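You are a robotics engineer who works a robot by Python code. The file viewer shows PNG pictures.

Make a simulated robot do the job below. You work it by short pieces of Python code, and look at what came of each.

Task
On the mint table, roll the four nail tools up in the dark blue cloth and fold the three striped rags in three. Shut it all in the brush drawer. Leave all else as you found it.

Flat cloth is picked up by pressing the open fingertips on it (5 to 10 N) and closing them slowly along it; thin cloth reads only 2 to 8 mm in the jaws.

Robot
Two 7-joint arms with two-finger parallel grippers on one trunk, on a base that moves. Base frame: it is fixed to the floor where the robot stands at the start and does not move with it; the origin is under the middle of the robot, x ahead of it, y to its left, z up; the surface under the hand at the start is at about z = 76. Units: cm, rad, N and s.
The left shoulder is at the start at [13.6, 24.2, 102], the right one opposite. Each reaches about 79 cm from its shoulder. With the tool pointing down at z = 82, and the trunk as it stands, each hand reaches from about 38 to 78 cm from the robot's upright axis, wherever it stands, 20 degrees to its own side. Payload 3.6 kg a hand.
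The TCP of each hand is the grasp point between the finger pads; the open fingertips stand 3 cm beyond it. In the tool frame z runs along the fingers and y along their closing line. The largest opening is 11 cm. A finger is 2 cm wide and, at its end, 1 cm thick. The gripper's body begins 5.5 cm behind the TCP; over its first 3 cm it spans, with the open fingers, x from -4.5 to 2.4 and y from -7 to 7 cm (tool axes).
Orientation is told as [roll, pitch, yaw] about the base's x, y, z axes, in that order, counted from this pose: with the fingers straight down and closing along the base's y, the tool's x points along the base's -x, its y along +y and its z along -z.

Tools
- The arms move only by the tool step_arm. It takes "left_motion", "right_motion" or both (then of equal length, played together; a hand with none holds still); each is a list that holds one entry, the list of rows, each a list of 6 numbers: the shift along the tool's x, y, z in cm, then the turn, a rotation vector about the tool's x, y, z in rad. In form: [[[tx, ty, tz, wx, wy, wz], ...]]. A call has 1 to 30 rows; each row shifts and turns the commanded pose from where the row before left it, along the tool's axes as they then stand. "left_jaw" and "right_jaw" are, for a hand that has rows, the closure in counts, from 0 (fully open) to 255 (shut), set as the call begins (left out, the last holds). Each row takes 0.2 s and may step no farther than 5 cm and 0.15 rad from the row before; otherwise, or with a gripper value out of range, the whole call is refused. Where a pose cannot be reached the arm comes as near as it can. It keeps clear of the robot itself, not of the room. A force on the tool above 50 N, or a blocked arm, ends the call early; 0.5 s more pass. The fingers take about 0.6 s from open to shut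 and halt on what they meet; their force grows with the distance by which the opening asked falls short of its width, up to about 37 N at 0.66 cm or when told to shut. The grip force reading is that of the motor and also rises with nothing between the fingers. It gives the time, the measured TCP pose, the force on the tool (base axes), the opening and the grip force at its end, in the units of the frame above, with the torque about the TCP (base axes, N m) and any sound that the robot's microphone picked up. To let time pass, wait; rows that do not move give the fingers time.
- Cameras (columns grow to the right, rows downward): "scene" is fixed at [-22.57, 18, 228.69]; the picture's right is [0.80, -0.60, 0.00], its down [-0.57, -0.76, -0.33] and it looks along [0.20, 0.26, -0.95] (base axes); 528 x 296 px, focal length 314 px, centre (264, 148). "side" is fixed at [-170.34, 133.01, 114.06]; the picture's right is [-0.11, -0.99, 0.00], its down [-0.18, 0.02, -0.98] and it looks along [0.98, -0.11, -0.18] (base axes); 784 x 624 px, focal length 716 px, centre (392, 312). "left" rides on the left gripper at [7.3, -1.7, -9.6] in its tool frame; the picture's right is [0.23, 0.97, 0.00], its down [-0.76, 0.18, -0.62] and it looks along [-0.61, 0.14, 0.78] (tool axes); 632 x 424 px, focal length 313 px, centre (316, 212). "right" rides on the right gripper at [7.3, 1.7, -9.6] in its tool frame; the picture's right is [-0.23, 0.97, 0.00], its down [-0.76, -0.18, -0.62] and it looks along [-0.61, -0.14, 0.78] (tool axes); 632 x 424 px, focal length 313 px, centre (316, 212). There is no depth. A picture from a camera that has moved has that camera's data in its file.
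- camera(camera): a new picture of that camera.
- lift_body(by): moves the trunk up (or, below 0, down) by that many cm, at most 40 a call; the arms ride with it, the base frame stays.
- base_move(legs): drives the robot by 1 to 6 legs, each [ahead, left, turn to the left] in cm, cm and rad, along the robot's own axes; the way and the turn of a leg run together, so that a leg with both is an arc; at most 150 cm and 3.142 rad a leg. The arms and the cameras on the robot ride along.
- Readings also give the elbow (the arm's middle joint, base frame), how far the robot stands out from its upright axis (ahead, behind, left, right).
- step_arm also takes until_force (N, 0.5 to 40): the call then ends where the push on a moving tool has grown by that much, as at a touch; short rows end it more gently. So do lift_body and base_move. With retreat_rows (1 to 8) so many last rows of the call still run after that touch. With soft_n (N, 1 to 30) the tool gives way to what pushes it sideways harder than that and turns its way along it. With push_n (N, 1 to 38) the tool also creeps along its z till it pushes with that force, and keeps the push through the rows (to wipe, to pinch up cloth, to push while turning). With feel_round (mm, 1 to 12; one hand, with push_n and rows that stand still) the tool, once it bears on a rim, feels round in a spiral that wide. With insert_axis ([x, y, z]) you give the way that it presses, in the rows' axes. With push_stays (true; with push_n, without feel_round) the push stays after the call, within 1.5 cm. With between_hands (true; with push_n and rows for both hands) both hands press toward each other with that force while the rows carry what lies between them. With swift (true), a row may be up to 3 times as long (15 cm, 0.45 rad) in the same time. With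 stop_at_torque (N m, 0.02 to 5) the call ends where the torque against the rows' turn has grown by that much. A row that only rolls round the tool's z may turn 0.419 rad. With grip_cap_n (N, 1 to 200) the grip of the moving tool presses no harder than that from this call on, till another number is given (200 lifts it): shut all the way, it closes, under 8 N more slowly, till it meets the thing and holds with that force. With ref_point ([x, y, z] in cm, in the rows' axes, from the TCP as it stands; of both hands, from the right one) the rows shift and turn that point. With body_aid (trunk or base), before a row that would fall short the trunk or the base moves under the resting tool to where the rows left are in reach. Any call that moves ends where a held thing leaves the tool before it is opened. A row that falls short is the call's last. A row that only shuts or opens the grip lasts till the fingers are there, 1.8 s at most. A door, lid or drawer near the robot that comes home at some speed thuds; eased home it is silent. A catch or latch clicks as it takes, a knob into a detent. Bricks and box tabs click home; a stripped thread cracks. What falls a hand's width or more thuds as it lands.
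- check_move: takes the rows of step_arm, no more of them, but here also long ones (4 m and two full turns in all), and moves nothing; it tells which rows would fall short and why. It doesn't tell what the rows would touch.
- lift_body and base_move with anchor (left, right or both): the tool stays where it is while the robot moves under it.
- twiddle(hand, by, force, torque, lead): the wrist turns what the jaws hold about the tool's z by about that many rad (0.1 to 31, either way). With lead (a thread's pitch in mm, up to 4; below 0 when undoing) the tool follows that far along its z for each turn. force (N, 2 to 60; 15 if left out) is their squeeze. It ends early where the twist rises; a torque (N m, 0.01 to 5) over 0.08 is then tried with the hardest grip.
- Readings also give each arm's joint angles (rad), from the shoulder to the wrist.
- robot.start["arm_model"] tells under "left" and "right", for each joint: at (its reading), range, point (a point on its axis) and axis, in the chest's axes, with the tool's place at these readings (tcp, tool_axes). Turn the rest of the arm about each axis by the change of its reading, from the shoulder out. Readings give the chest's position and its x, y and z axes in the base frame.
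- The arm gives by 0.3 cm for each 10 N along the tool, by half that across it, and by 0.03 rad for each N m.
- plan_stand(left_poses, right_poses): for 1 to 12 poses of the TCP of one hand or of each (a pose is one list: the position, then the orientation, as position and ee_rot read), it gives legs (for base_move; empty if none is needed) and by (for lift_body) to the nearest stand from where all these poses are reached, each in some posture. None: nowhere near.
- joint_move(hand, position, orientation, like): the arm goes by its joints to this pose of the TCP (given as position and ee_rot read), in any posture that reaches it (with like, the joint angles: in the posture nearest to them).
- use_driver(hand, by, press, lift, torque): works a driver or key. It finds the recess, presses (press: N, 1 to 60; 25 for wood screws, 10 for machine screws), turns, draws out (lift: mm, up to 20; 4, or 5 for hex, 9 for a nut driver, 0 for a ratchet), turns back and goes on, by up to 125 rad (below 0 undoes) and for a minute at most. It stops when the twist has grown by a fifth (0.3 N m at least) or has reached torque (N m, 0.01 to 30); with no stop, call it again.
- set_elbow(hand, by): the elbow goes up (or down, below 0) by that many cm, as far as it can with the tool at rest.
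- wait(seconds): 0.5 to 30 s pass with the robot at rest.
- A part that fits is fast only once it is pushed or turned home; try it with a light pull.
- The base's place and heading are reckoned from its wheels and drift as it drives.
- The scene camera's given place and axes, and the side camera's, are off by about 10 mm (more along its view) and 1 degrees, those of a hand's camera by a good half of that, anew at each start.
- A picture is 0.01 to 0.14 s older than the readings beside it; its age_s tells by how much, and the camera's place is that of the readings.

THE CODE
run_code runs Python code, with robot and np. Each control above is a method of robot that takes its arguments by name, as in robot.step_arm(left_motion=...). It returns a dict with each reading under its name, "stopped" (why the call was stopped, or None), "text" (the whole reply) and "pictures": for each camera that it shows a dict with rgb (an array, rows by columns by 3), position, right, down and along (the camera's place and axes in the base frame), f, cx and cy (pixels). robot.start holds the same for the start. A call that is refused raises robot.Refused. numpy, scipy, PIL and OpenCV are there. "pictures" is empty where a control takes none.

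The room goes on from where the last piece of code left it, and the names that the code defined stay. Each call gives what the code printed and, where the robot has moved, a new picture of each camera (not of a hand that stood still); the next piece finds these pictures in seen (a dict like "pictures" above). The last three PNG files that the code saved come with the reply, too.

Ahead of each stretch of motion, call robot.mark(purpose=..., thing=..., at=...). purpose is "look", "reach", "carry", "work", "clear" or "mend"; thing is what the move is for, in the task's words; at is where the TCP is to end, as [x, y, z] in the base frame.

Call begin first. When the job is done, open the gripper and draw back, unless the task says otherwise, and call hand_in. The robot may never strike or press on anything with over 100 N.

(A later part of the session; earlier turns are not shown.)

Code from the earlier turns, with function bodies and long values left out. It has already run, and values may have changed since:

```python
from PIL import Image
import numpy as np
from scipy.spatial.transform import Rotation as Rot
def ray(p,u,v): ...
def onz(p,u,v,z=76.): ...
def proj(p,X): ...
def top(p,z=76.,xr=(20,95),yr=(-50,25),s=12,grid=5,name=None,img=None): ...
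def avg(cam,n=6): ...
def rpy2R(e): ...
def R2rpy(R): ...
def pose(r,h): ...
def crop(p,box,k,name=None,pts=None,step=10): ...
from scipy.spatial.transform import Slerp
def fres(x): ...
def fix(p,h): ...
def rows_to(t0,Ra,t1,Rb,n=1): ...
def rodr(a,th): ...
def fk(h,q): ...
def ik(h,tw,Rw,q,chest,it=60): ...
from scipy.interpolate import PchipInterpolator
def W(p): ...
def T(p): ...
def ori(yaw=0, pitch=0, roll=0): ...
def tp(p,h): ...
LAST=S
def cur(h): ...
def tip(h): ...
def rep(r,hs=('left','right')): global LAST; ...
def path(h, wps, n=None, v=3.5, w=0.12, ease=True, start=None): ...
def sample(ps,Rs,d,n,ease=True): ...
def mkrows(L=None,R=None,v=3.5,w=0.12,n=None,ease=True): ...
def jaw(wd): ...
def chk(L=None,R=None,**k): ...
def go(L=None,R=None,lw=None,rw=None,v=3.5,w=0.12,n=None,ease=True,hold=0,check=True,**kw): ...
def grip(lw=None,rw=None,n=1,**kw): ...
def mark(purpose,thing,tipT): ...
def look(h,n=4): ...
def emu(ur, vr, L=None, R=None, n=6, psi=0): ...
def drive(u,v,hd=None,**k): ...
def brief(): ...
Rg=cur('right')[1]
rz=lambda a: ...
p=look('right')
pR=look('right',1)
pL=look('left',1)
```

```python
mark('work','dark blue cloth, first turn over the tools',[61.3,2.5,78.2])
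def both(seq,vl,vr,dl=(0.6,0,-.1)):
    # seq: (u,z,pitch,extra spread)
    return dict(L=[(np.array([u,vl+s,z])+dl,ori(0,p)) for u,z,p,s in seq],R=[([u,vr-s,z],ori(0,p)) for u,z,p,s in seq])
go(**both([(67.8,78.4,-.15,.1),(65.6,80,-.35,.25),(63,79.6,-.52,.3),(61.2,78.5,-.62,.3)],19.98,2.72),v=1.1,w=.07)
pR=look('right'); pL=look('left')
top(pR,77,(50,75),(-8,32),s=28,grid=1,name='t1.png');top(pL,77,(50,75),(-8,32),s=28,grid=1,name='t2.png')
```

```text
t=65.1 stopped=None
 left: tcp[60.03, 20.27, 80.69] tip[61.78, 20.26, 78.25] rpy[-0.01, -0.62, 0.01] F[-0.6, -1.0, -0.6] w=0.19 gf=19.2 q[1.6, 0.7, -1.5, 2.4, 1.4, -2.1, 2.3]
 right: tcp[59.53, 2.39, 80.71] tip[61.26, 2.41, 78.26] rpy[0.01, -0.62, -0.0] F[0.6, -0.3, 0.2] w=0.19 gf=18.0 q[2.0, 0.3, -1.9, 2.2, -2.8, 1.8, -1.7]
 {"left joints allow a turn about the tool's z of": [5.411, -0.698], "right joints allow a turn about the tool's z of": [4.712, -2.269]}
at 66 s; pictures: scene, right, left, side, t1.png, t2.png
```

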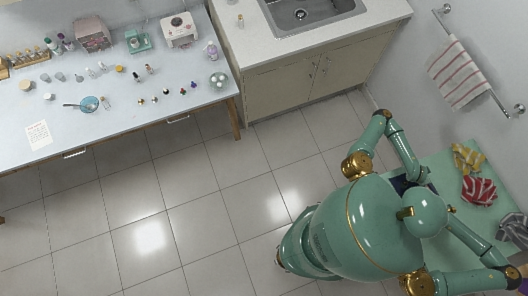

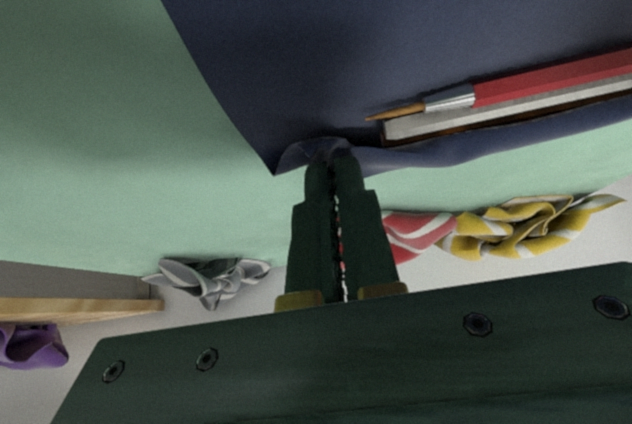

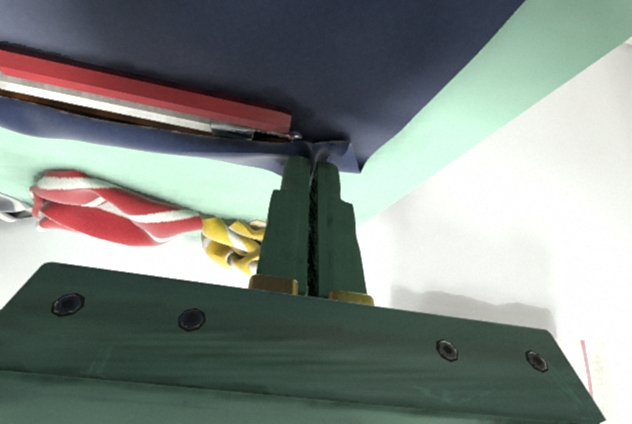

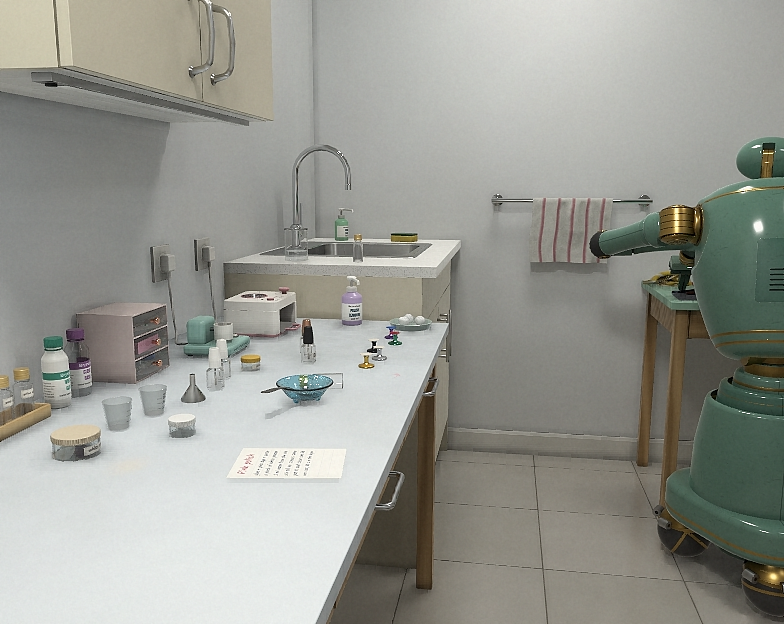

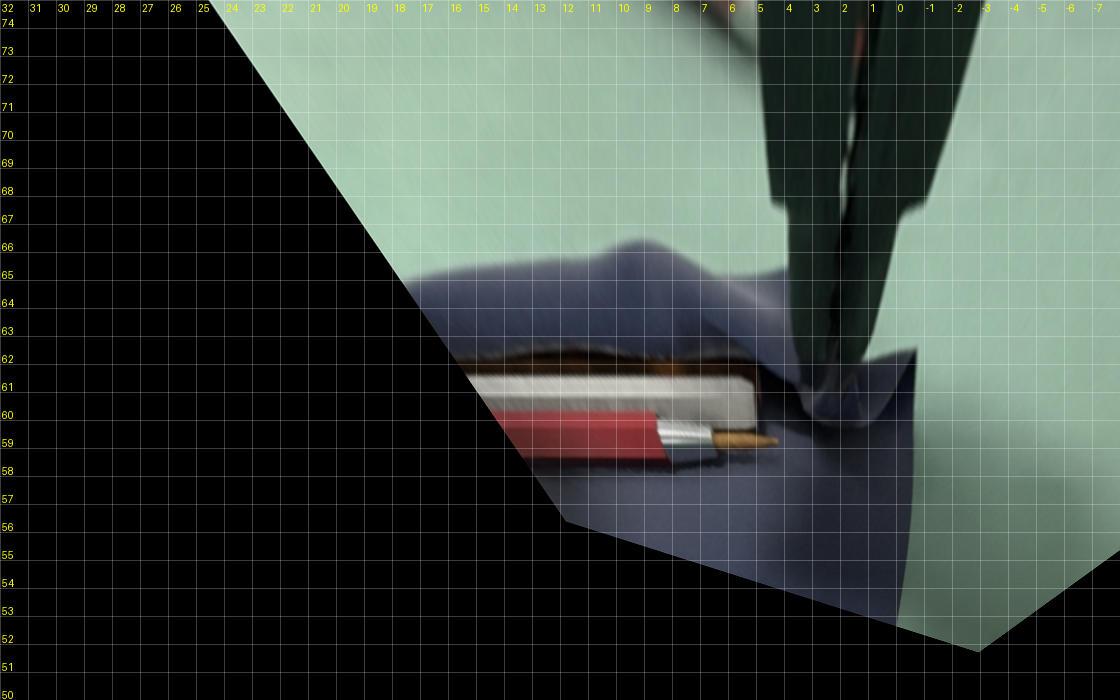

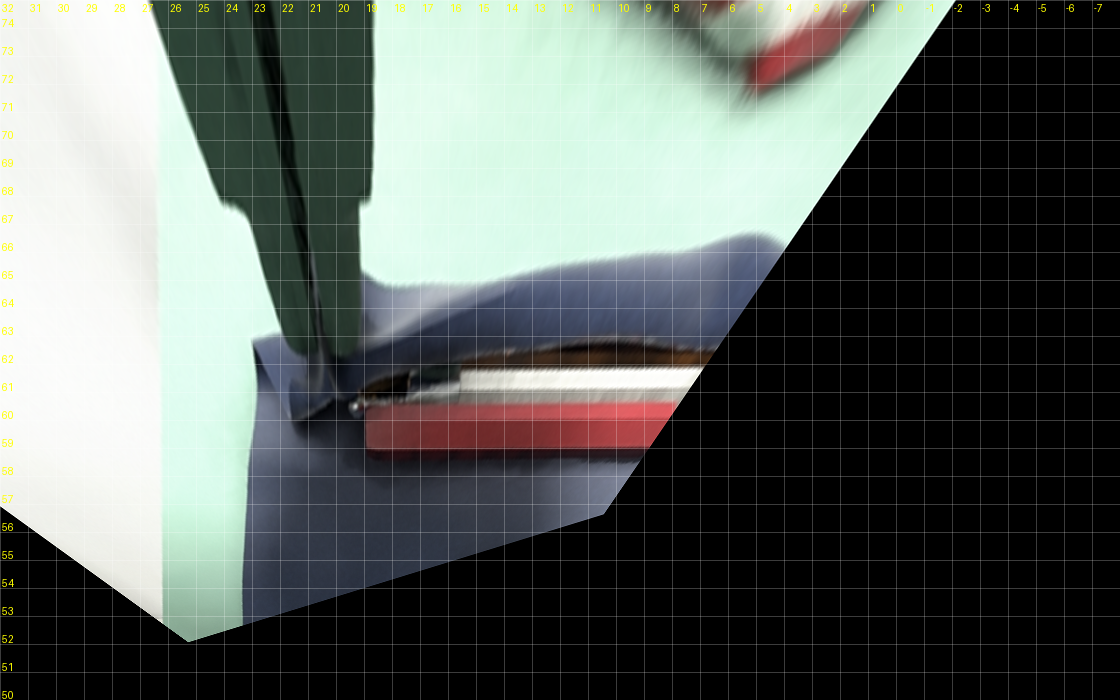

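```python
def bright(p,g=0.7):
    q=dict(p); q['rgb']=(255*(p['rgb']/255.)**g).astype(np.uint8); return q
crop(bright(pR,.6),(232,20,632,220),3,'t1.png',step=20); crop(pL,(0,20,400,220),3,'t2.png',step=20)
sd=avg('side',4); crop(sd,(630,250,720,330),10,'t3.png')
def tri(*obs):
    A=np.zeros((3,3));b=np.zeros(3);rs=[]
    for p,u,v in obs:
        o,d=ray(p,u,v); d=d/np.linalg.norm(d); M=np.eye(3)-np.outer(d,d); A+=M;b+=M@o; rs.append((M,o))
    X=np.linalg.solve(A,b); return X.round(2),[round(float(np.linalg.norm(M@(X-o))),2) for M,o in rs]
print(pR['position'],pL['position'])
```

```text
[48.03557925  3.3640131  83.86343973] [48.28580003 18.74535986 83.89911712]
at 66 s; pictures: t1.png, t2.png, t3.png
```

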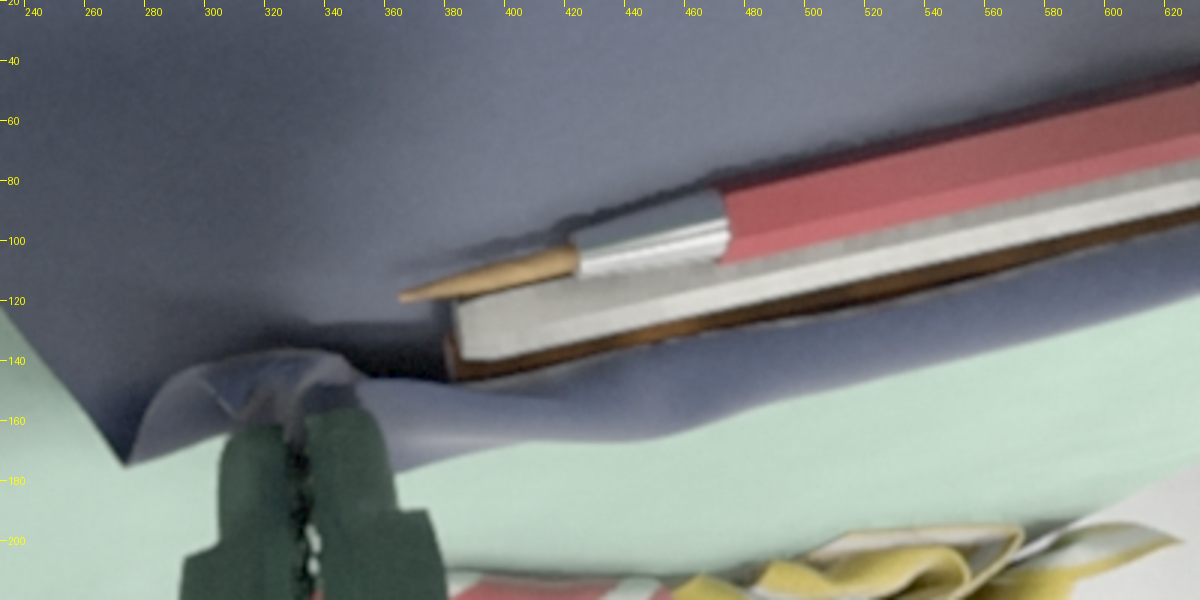

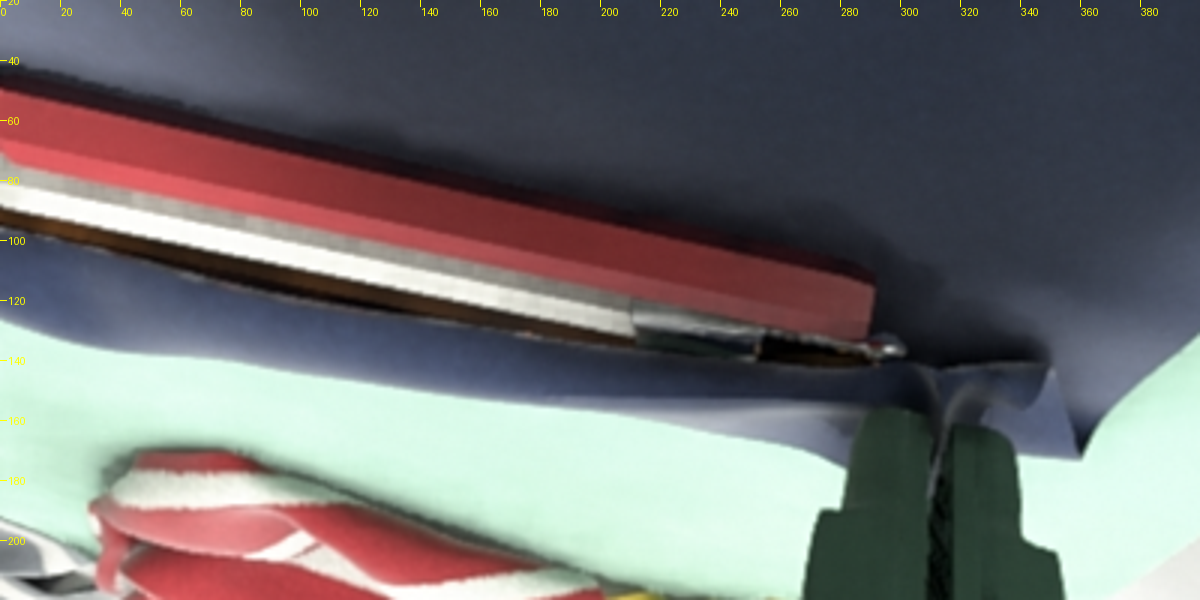

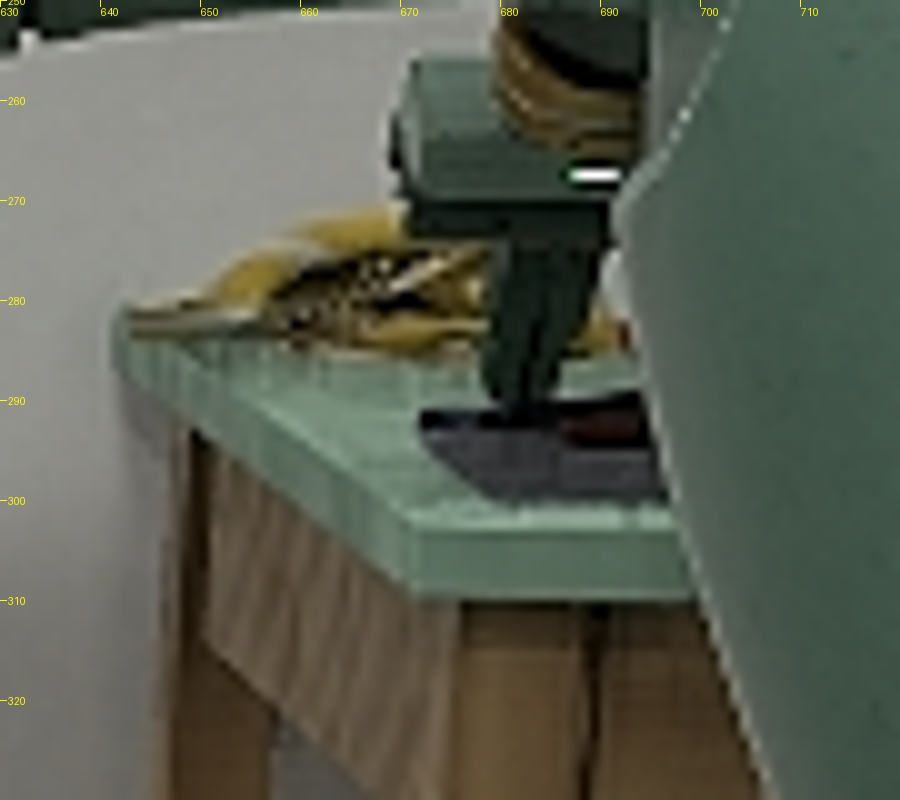

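```python
for ro in (0,-.3,-.6):
  for yw in (1.6,1.9,2.2,2.6,3.1):
    seq=[([61.5,19.8,78.8],ori(yw*k,-.62*(1-k)**2,ro*min(1,2*k))) for k in(.25,.5,.75,1)]
    c=chk(L=seq,w=.14); print(ro,yw,c[:150])
```

```text
0 1.6 14 rows: every row is in reach
0 1.9 16 rows: left hand would fall short: row 15 (row 15: joint 3, 7 at its end (1 is at the shoulder); short by 0.2 cm and 0.07 rad; another posture of th
0 2.2 18 rows: left hand would fall short: row 15, 16, 17 (row 15: joint 3, 7 at its end (1 is at the shoulder); short by 0.2 cm and 0.14 rad; another postu
0 2.6 21 rows: left hand would fall short: row 14, 15, 16, 17, 18, 19, 20 (row 14: joint 3, 7 at its end (1 is at the shoulder); short by 0.1 cm and 0.122 r
0 3.1 24 rows: left hand would fall short: row 13, 14, 15, 16, 17, 18, 19, 20, 21, 22, 23 (row 13: joint 3, 7 at its end (1 is at the shoulder); short by 0.
-0.3 1.6 15 rows: every row is in reach
-0.3 1.9 17 rows: every row is in reach
-0.3 2.2 19 rows: left hand would fall short: row 18 (row 18: joint 3, 7 at its end (1 is at the shoulder); short by 0.1 cm and 0.105 rad; another posture of t
-0.3 2.6 22 rows: left hand would fall short: row 18, 19, 20, 21 (row 18: joint 3, 7 at its end (1 is at the shoulder); short by 0.1 cm and 0.105 rad; another 
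-0.3 3.1 25 rows: left hand would fall short: row 16, 17, 18, 19, 20, 21, 22, 23, 24 (row 16: joint 3, 7 at its end (1 is at the shoulder); short by 0.2 cm and
-0.6 1.6 16 rows: every row is in reach
-0.6 1.9 18 rows: every row is in reach
-0.6 2.2 20 rows: every row is in reach
-0.6 2.6 23 rows: every row is in reach
-0.6 3.1 26 rows: left hand would fall short: row 22, 23, 24, 25 (row 22: joint 3, 7 at its end (1 is at the shoulder); short by 0.1 cm and 0.122 rad; another
at 66 s; pictures: scene, side
```

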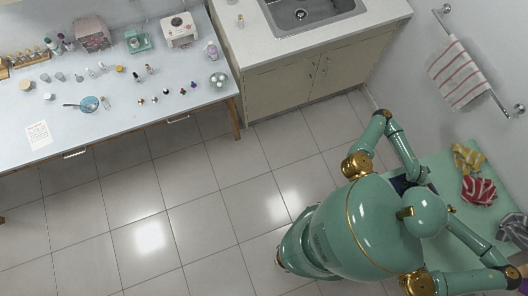

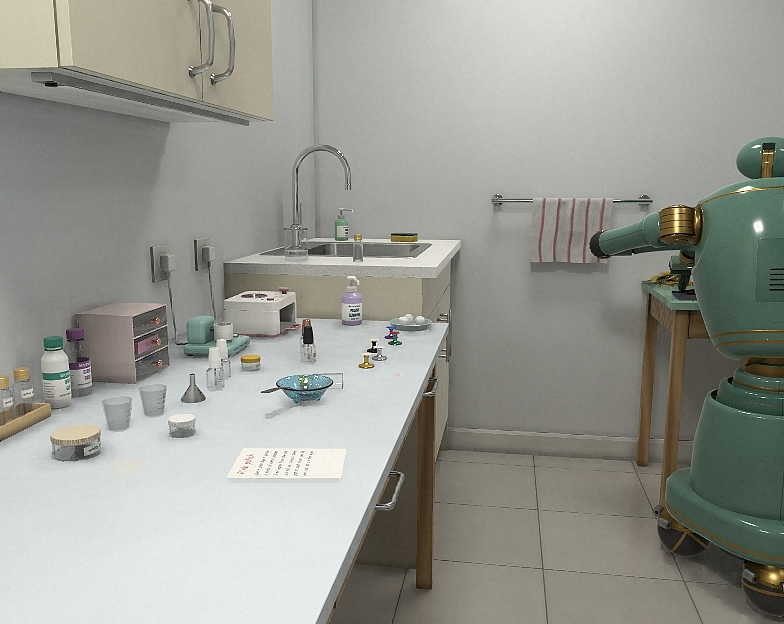

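```python
Ls=[];Rs=[]
for k in np.linspace(0,1,9)[1:]:
    ps=2.6*k; ti=.6*min(1,2.2*k); pit=-.62*(1-k)**2
    for lst,sg,N0,v0 in((Ls,1,[61.0,77.75],20.26),(Rs,-1,[60.45,77.75],2.41)):
        R=ori(sg*ps,pit,-sg*ti); x=R[:,0]
        lst.append((np.array([N0[0]-.3*k-.93*x[0],v0+.85*x[1],78.3+.35*np.sin(np.pi*k)]),R))
print([np.round(a[0],1).tolist() for a in Rs]); print(chk(L=Ls,R=Rs,w=.14))
go(L=Ls,R=Rs,w=.14)
pR=look('right'); pL=look('left')
top(pR,77,(50,75),(-8,32),s=28,grid=1,name='t1.png');top(pL,77,(50,75),(-8,32),s=28,grid=1,name='t2.png')
crop(avg('scene',6),(380,150,480,240),10,'t3.png')
```

```text
[[61.2, 2.7, 78.4], [61.1, 3.0, 78.5], [60.8, 3.1, 78.6], [60.5, 3.1, 78.6], [60.2, 3.1, 78.6], [59.9, 3.1, 78.5], [59.6, 2.9, 78.4], [59.4, 2.8, 78.3]]
23 rows: left hand would fall short: row 22 (row 22: joint 3, 7 at its end (1 is at the shoulder); short by 0.2 cm and 0.087 rad; another posture of the arm reaches the last pose; with body_aid the robot looks for a place from which the rows are in reach)
Traceback (most recent call last):
  File "code22", line 9, in <module>
    go(L=Ls,R=Rs,w=.14)
    ~~^^^^^^^^^^^^^^^^^
  File "code6", line 64, in go
    if 'short' in tx: raise RuntimeError(tx)
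                      ^^^^^^^^^^^^^^^^^^^^^^
RuntimeError: left hand would fall short: row 22 (row 22: joint 3, 7 at its end (1 is at the shoulder); short by 0.2 cm and 0.087 rad; another posture of the arm reaches the last pose; with body_aid the robot looks for a place from which the rows are in reach)
at 66 s; pictures: scene, side
```

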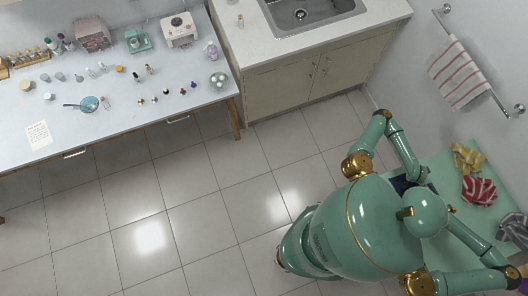

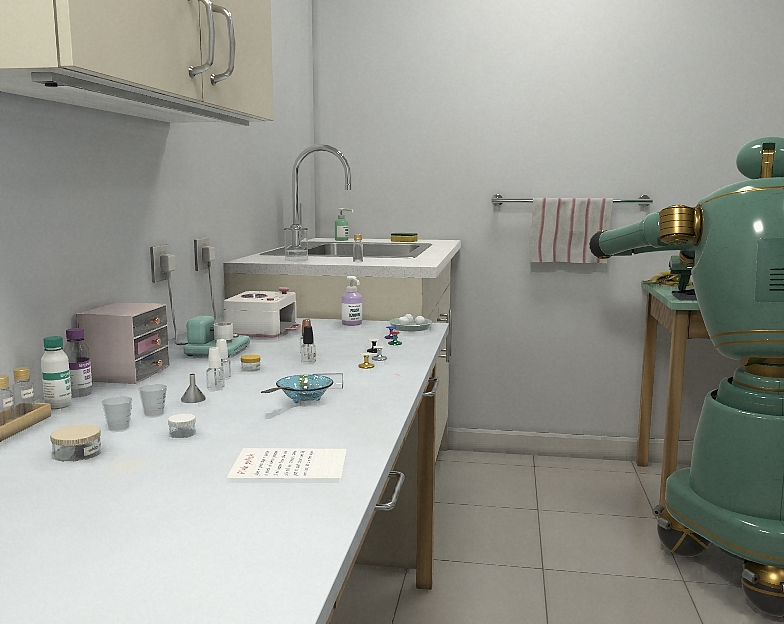

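```python
def handpts(h,tp_,R,wd=0.2):
    cy=1.7 if h=='right' else -1.7
    P_=[(x,y,z) for x in(-4.5,2.4) for y in(-7,7) for z in(-5.5,-8.5)]
    P_+=[(7.3+a,cy+b,-9.6+c) for a in(-2.2,2.4) for b in(-2.6,2.6) for c in(-3.5,1.2)]
    P_+=[(4.8*np.cos(a),4.8*np.sin(a),z) for a in np.arange(0,6.28,.785) for z in(-12,-19,-23)]
    return np.array(P_)@R.T+np.array(tp_)-3*R[:,2]
def spin(sg,ps,pit,ti): return ori(sg*ps,pit,sg*ti)   # sg=+1 right hand, -1 left hand
for pit1 in(-.62,-.3,0):
  for ti in (.3,.6,.8):
    for ps in (2.9,2.6,2.3,2.,1.7,1.4):
        seq=[([60.5,2.4,78.8],spin(1,ps*k,-.62+(pit1+.62)*k,ti*min(1,1.5*k))) for k in np.linspace(0,1,7)[1:]]
        c=chk(R=seq,w=.14)
        if 'short' not in c:
            print(pit1,ti,ps,'E dir',(-seq[-1][1][:,0]).round(2),'low',round(min(handpts('right',*s)[:,2].min() for s in seq),1),c[:9]); break
```

```text
-0.62 0.3 2.6 E dir [-0.7   0.64 -0.32] low 80.2 19 rows: 
-0.3 0.3 1.7 E dir [-0.12  0.96  0.26] low 82.9 13 rows: 
-0.3 0.6 2.3 E dir [-0.64  0.73  0.26] low 80.5 17 rows: 
-0.3 0.8 2.3 E dir [-0.64  0.66  0.4 ] low 78.0 17 rows:
at 66 s; pictures: scene, side
```

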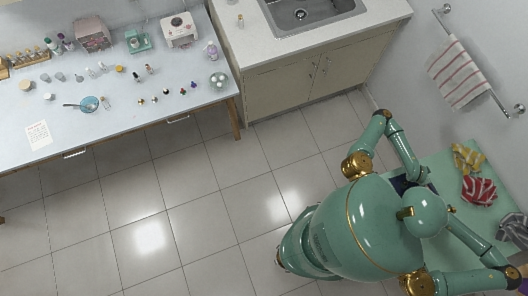

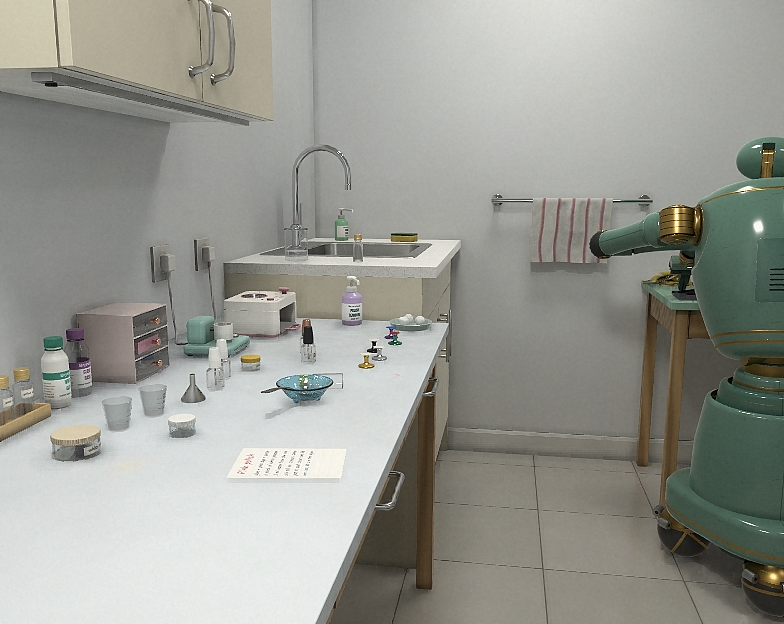

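```python
for ti,ps,pit1 in((.45,2.6,-.6),(.4,2.5,-.6),(.3,2.6,-.62),(.3,2.4,-.62)):
    Ls=[];Rs=[]
    for k in np.linspace(0,1,9)[1:]:
        for lst,sg,N0 in((Ls,-1,[61.03,20.26,77.71]),(Rs,1,[60.5,2.41,77.72])):
            R=spin(sg,ps*k,-.62+(pit1+.62)*k,ti*min(1,1.5*k))
            lst.append((np.array(N0)+[0,0,.95*min(1,1.6*k)]-.93*R[:,0],R))
    c=chk(L=Ls,R=Rs,w=.14); print(ti,ps,c,round(min(handpts('right',*s)[:,2].min() for s in Rs),1))
    if 'short' not in c: break
print([np.round(a[0],1).tolist() for a in Rs])
go(L=Ls,R=Rs,w=.14)
pR=look('right'); pL=look('left')
crop(avg('scene',6),(380,150,480,240),10,'t3.png')
```

```text
Traceback (most recent call last):
  File "code24", line 8, in <module>
    c=chk(L=Ls,R=Rs,w=.14); print(ti,ps,c,round(min(handpts('right',*s)[:,2].min() for s in Rs),1))
  File "code6", line 56, in chk
    rows=mkrows(L,R,**k); n=len(list(rows.values())[0])
  File "code6", line 51, in mkrows
    rows={h:sample(*x,n,ease) for h,x in pp.items()}
            ~~~~~~^^^^^^^^^^^
  File "code6", line 42, in sample
    x=np.clip(np.r_[0,np.cumsum(wt)]/wt.sum(),0,1); Rm=sl(x).as_matrix(); tc=f(x)-3*Rm[:,:,2]
                                                       ~~^^^
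ValueError: Interpolation times must be within the range [0.0, 0.9999999999999998], both inclusive.
at 66 s; pictures: none, as the robot has not moved
```

```python
def sample(ps,Rs,d,n,ease=True):
    s=np.r_[0,np.cumsum(d)]; s=s/s[-1]; f=PchipInterpolator(s,ps); sl=Slerp(s,Rot.from_matrix(Rs))
    wt=np.ones(n)
    if ease and n>=4: wt[0]=.55; wt[-1]=.4; wt[-2]=.8
    x=np.clip(np.r_[0,np.cumsum(wt)]/wt.sum(),0,1); Rm=sl(x).as_matrix(); tc=f(x)-3*Rm[:,:,2]
    return [[float(a) for a in np.r_[Rm[i].T@(tc[i+1]-tc[i]),Rot.from_matrix(Rm[i].T@Rm[i+1]).as_rotvec()]] for i in range(n)]
for ti,ps,pit1 in((.45,2.6,-.6),(.4,2.5,-.6),(.3,2.6,-.62),(.3,2.4,-.62)):
    Ls=[];Rs=[]
    for k in np.linspace(0,1,9)[1:]:
        for lst,sg,N0 in((Ls,-1,[61.03,20.26,77.71]),(Rs,1,[60.5,2.41,77.72])):
            R=spin(sg,ps*k,-.62+(pit1+.62)*k,ti*min(1,1.5*k))
            lst.append((np.array(N0)+[0,0,.95*min(1,1.6*k)]-.93*R[:,0],R))
    c=chk(L=Ls,R=Rs,w=.14); print(ti,ps,c,round(min(handpts('right',*s)[:,2].min() for s in Rs),1))
    if 'short' not in c: break
print([np.round(a[0],1).tolist() for a in Rs])
go(L=Ls,R=Rs,w=.14)
pR=look('right'); pL=look('left')
crop(avg('scene',6),(380,150,480,240),10,'t3.png')
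```

```text
0.45 2.6 19 rows: right hand would fall short: row 14, 16, 17, 19 (row 14: joint 5, 7 at its end (1 is at the shoulder); short by 0.1 cm and 0.087 rad; another posture of the arm reaches the last pose; with body_aid the robot looks for a place from which the rows are in reach) 79.4
0.4 2.5 18 rows: right hand would fall short: row 18 (row 18: joint 5, 7 at its end (1 is at the shoulder); short by 0.3 cm and 0.052 rad; another posture of the arm reaches the last pose; with body_aid the robot looks for a place from which the rows are in reach) 79.8
0.3 2.6 19 rows: every row is in reach 79.7
[[61.2, 2.7, 78.4], [61.1, 2.9, 78.6], [60.9, 3.1, 78.7], [60.7, 3.3, 78.8], [60.5, 3.3, 78.9], [60.2, 3.3, 78.7], [60.0, 3.2, 78.5], [59.9, 3.0, 78.4]]
t=69.9 stopped=None
 left: tcp[58.64, 20.39, 80.61] tip[60.37, 19.66, 78.28] rpy[0.61, 0.33, -2.4] F[-0.1, -1.7, -0.1] w=0.19 gf=18.9 q[1.7, 0.9, -1.6, 2.5, 1.1, -1.6, -0.4]
 right: tcp[58.04, 2.25, 80.71] tip[59.78, 2.98, 78.38] rpy[-0.61, 0.33, 2.4] F[1.2, 1.4, 0.6] w=0.19 gf=19.0 q[2.6, 0.0, -2.5, 2.4, -2.8, 0.9, -3.0]
 {"left joints allow a turn about the tool's z of": [3.142, -3.491], "right joints allow a turn about the tool's z of": [6.283, 0.0]}
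at 70 s; pictures: scene, right, left, side, t3.png
```

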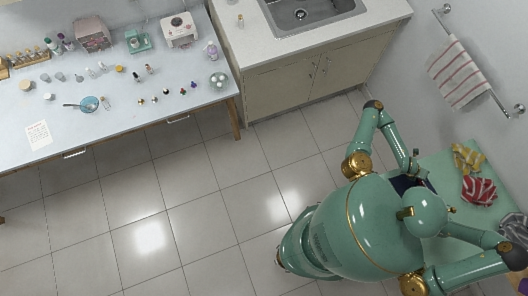

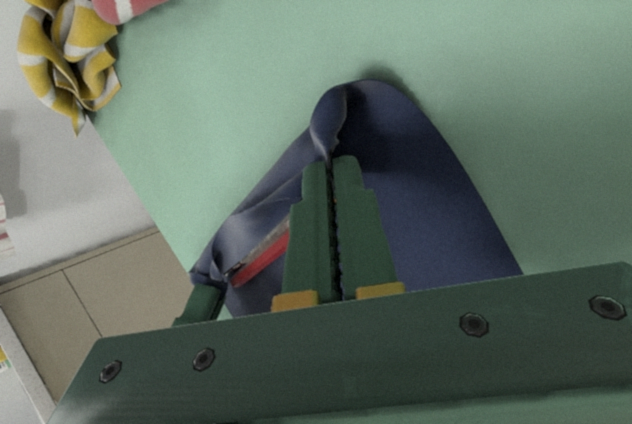

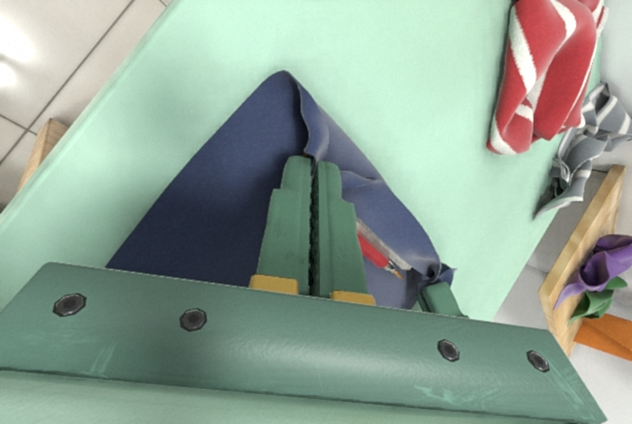

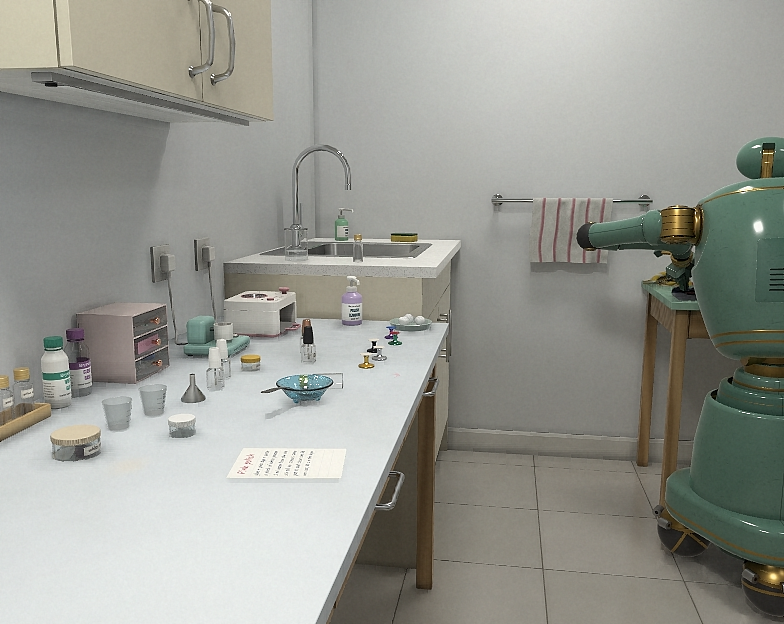

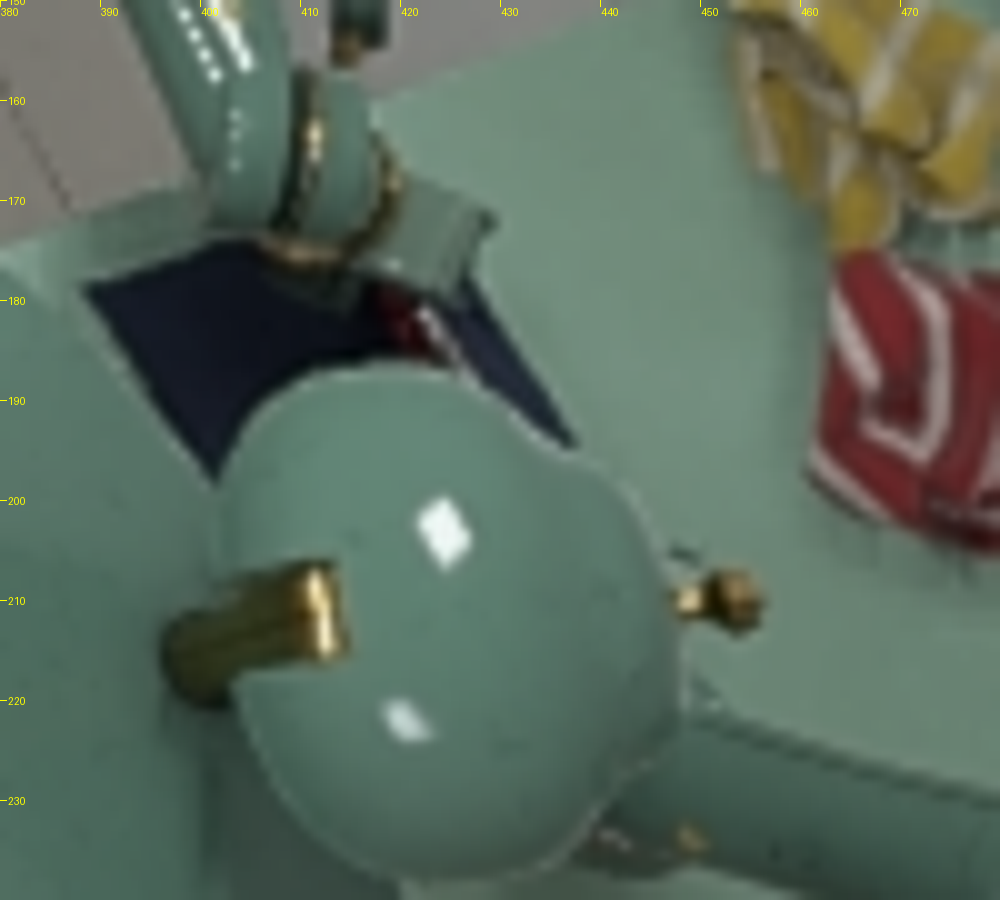

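```python
crop(bright(pR,.6),(160,60,420,320),4,'t1.png',step=20); crop(pL,(240,60,500,320),4,'t2.png',step=20)
a=top(bright(pR,.6),77.3,(52,70),(-4,28),s=32,grid=1);b=top(pL,77.3,(52,70),(-4,28),s=32,grid=1)
im=Image.new('RGB',(a.width,a.height*2)); im.paste(a,(0,0)); im.paste(b,(0,a.height)); im.save('t3.png')
```

```text
at 70 s; pictures: t1.png, t2.png, t3.png
```

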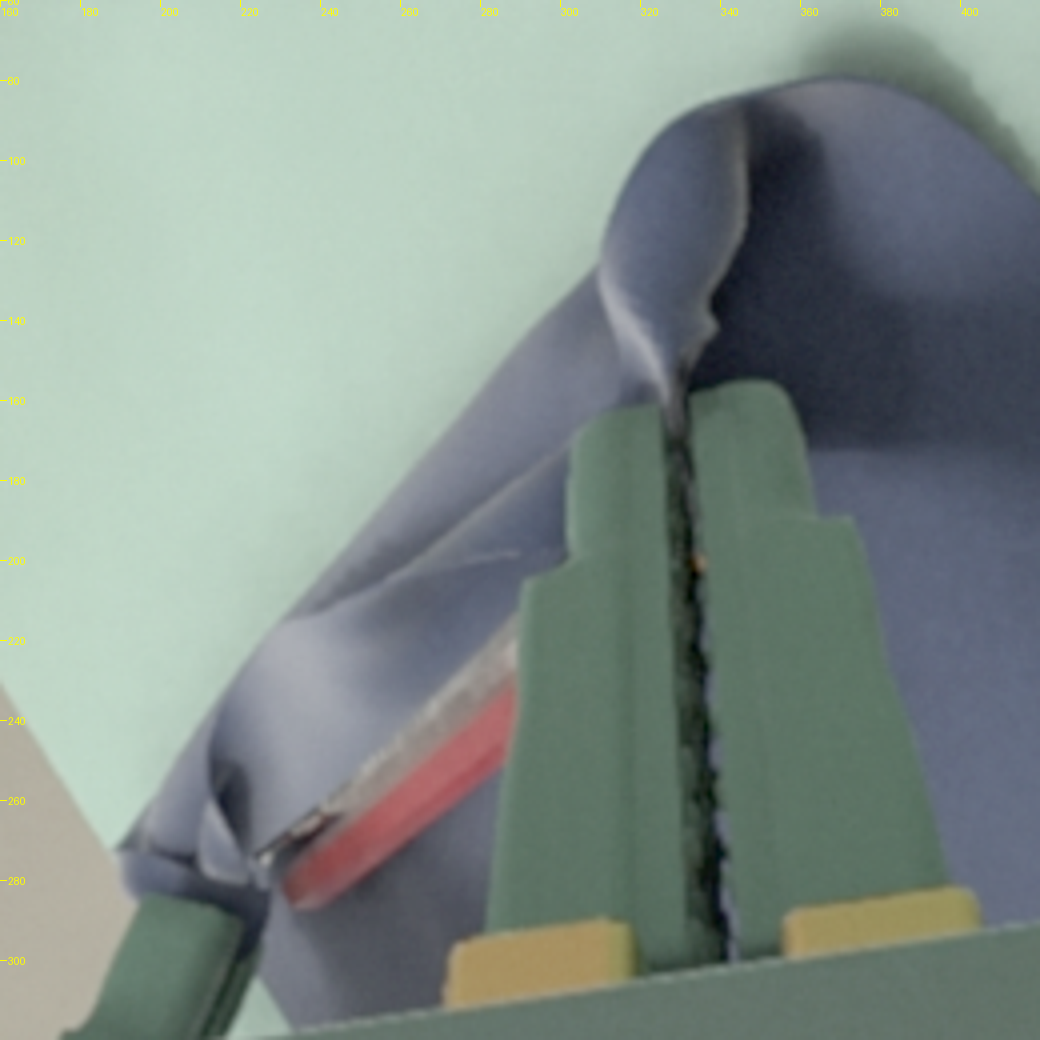

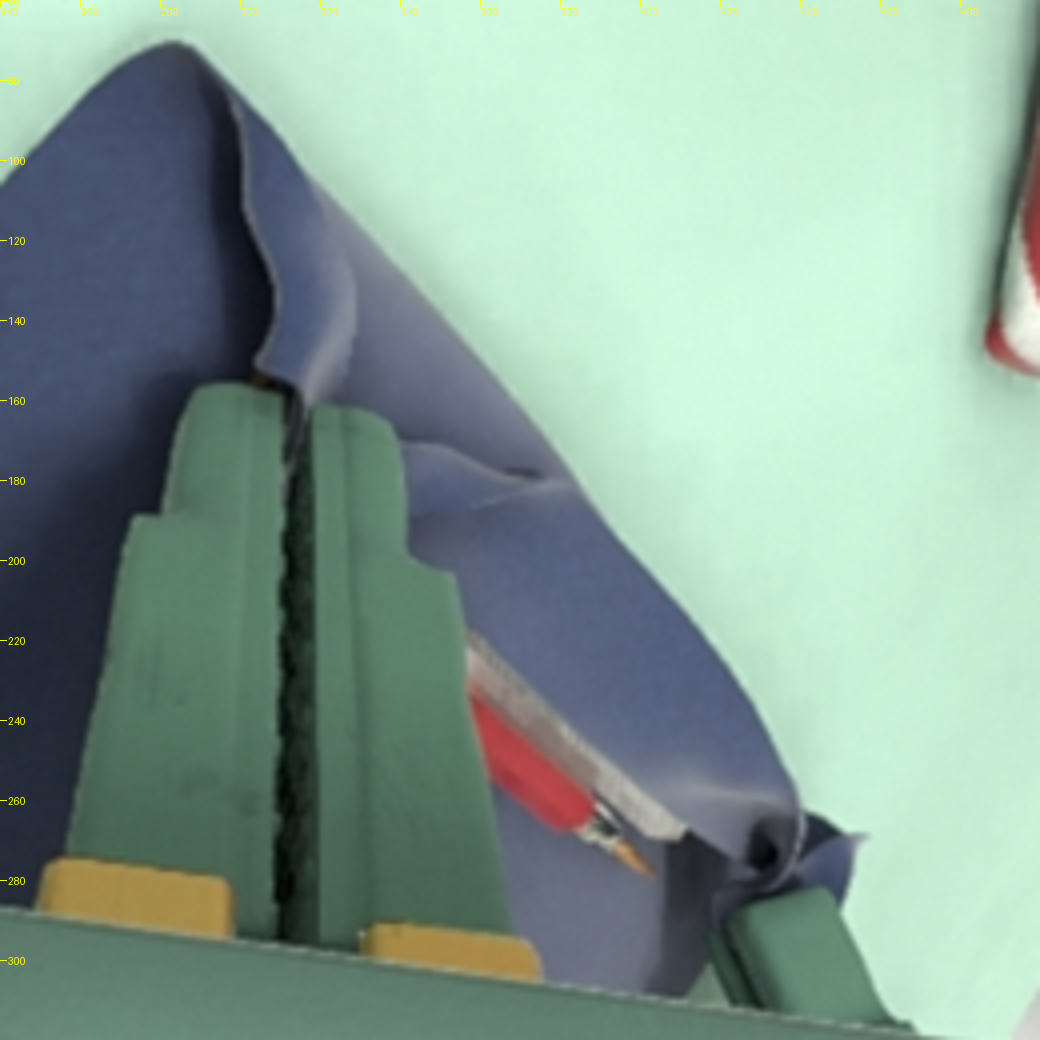

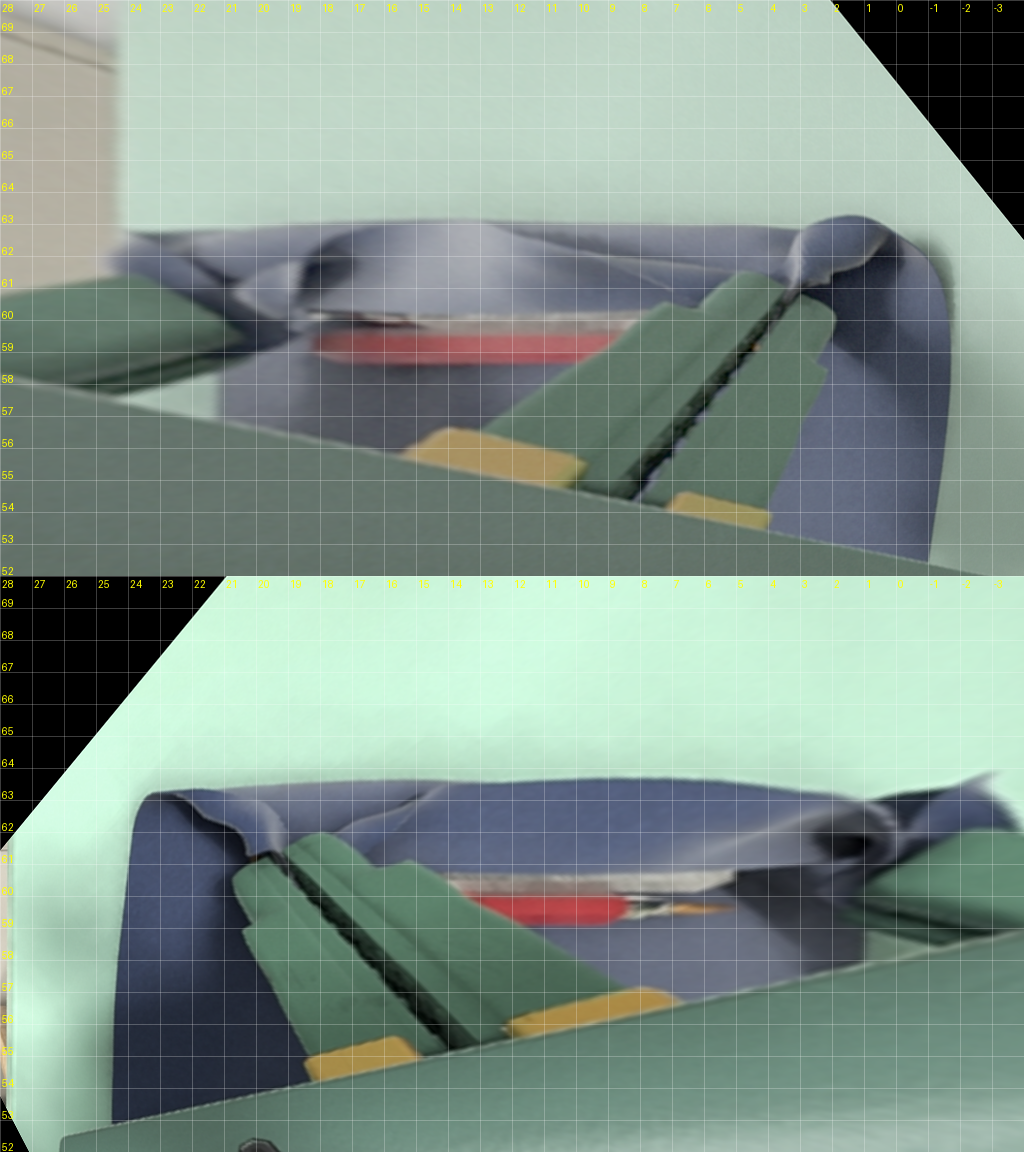

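```python
Ls=[]
for k in np.linspace(0,1,6)[1:]:
    R=spin(-1,2.6+1.55*k,-.62+.1*k,.3); x=R[:,0]
    v=min(20.26-.93*x[1],21.5+.93*x[1])
    Ls.append((np.array([60.37-.7*k,v,78.3+.1*k]),R))
print([np.round(a[0],1).tolist() for a in Ls],Ls[-1][1][:,0].round(2))
go(L=Ls,w=.14)
pR=look('right'); pL=look('left')
crop(bright(pR,.6),(160,60,420,320),4,'t1.png',step=20)
top(bright(pR,.6),77.3,(52,70),(-4,28),s=32,grid=1,name='t2.png')
```

```text
[[60.2, 19.9, 78.3], [60.1, 20.2, 78.3], [60.0, 20.5, 78.4], [59.8, 20.7, 78.4], [59.7, 20.8, 78.4]] [ 0.46 -0.73  0.5 ]
t=73.0 stopped=None
 left: tcp[58.18, 21.66, 80.91] tip[59.67, 20.89, 78.42] rpy[-0.29, 0.52, 2.13] F[0.3, -0.8, -0.1] w=0.19 gf=18.7 q[1.9, 0.9, -1.8, 2.4, 1.2, -1.4, -2.0]
 {"left joints allow a turn about the tool's z of": [1.047, -5.061]}
at 73 s; pictures: scene, left, side, t1.png, t2.png
```

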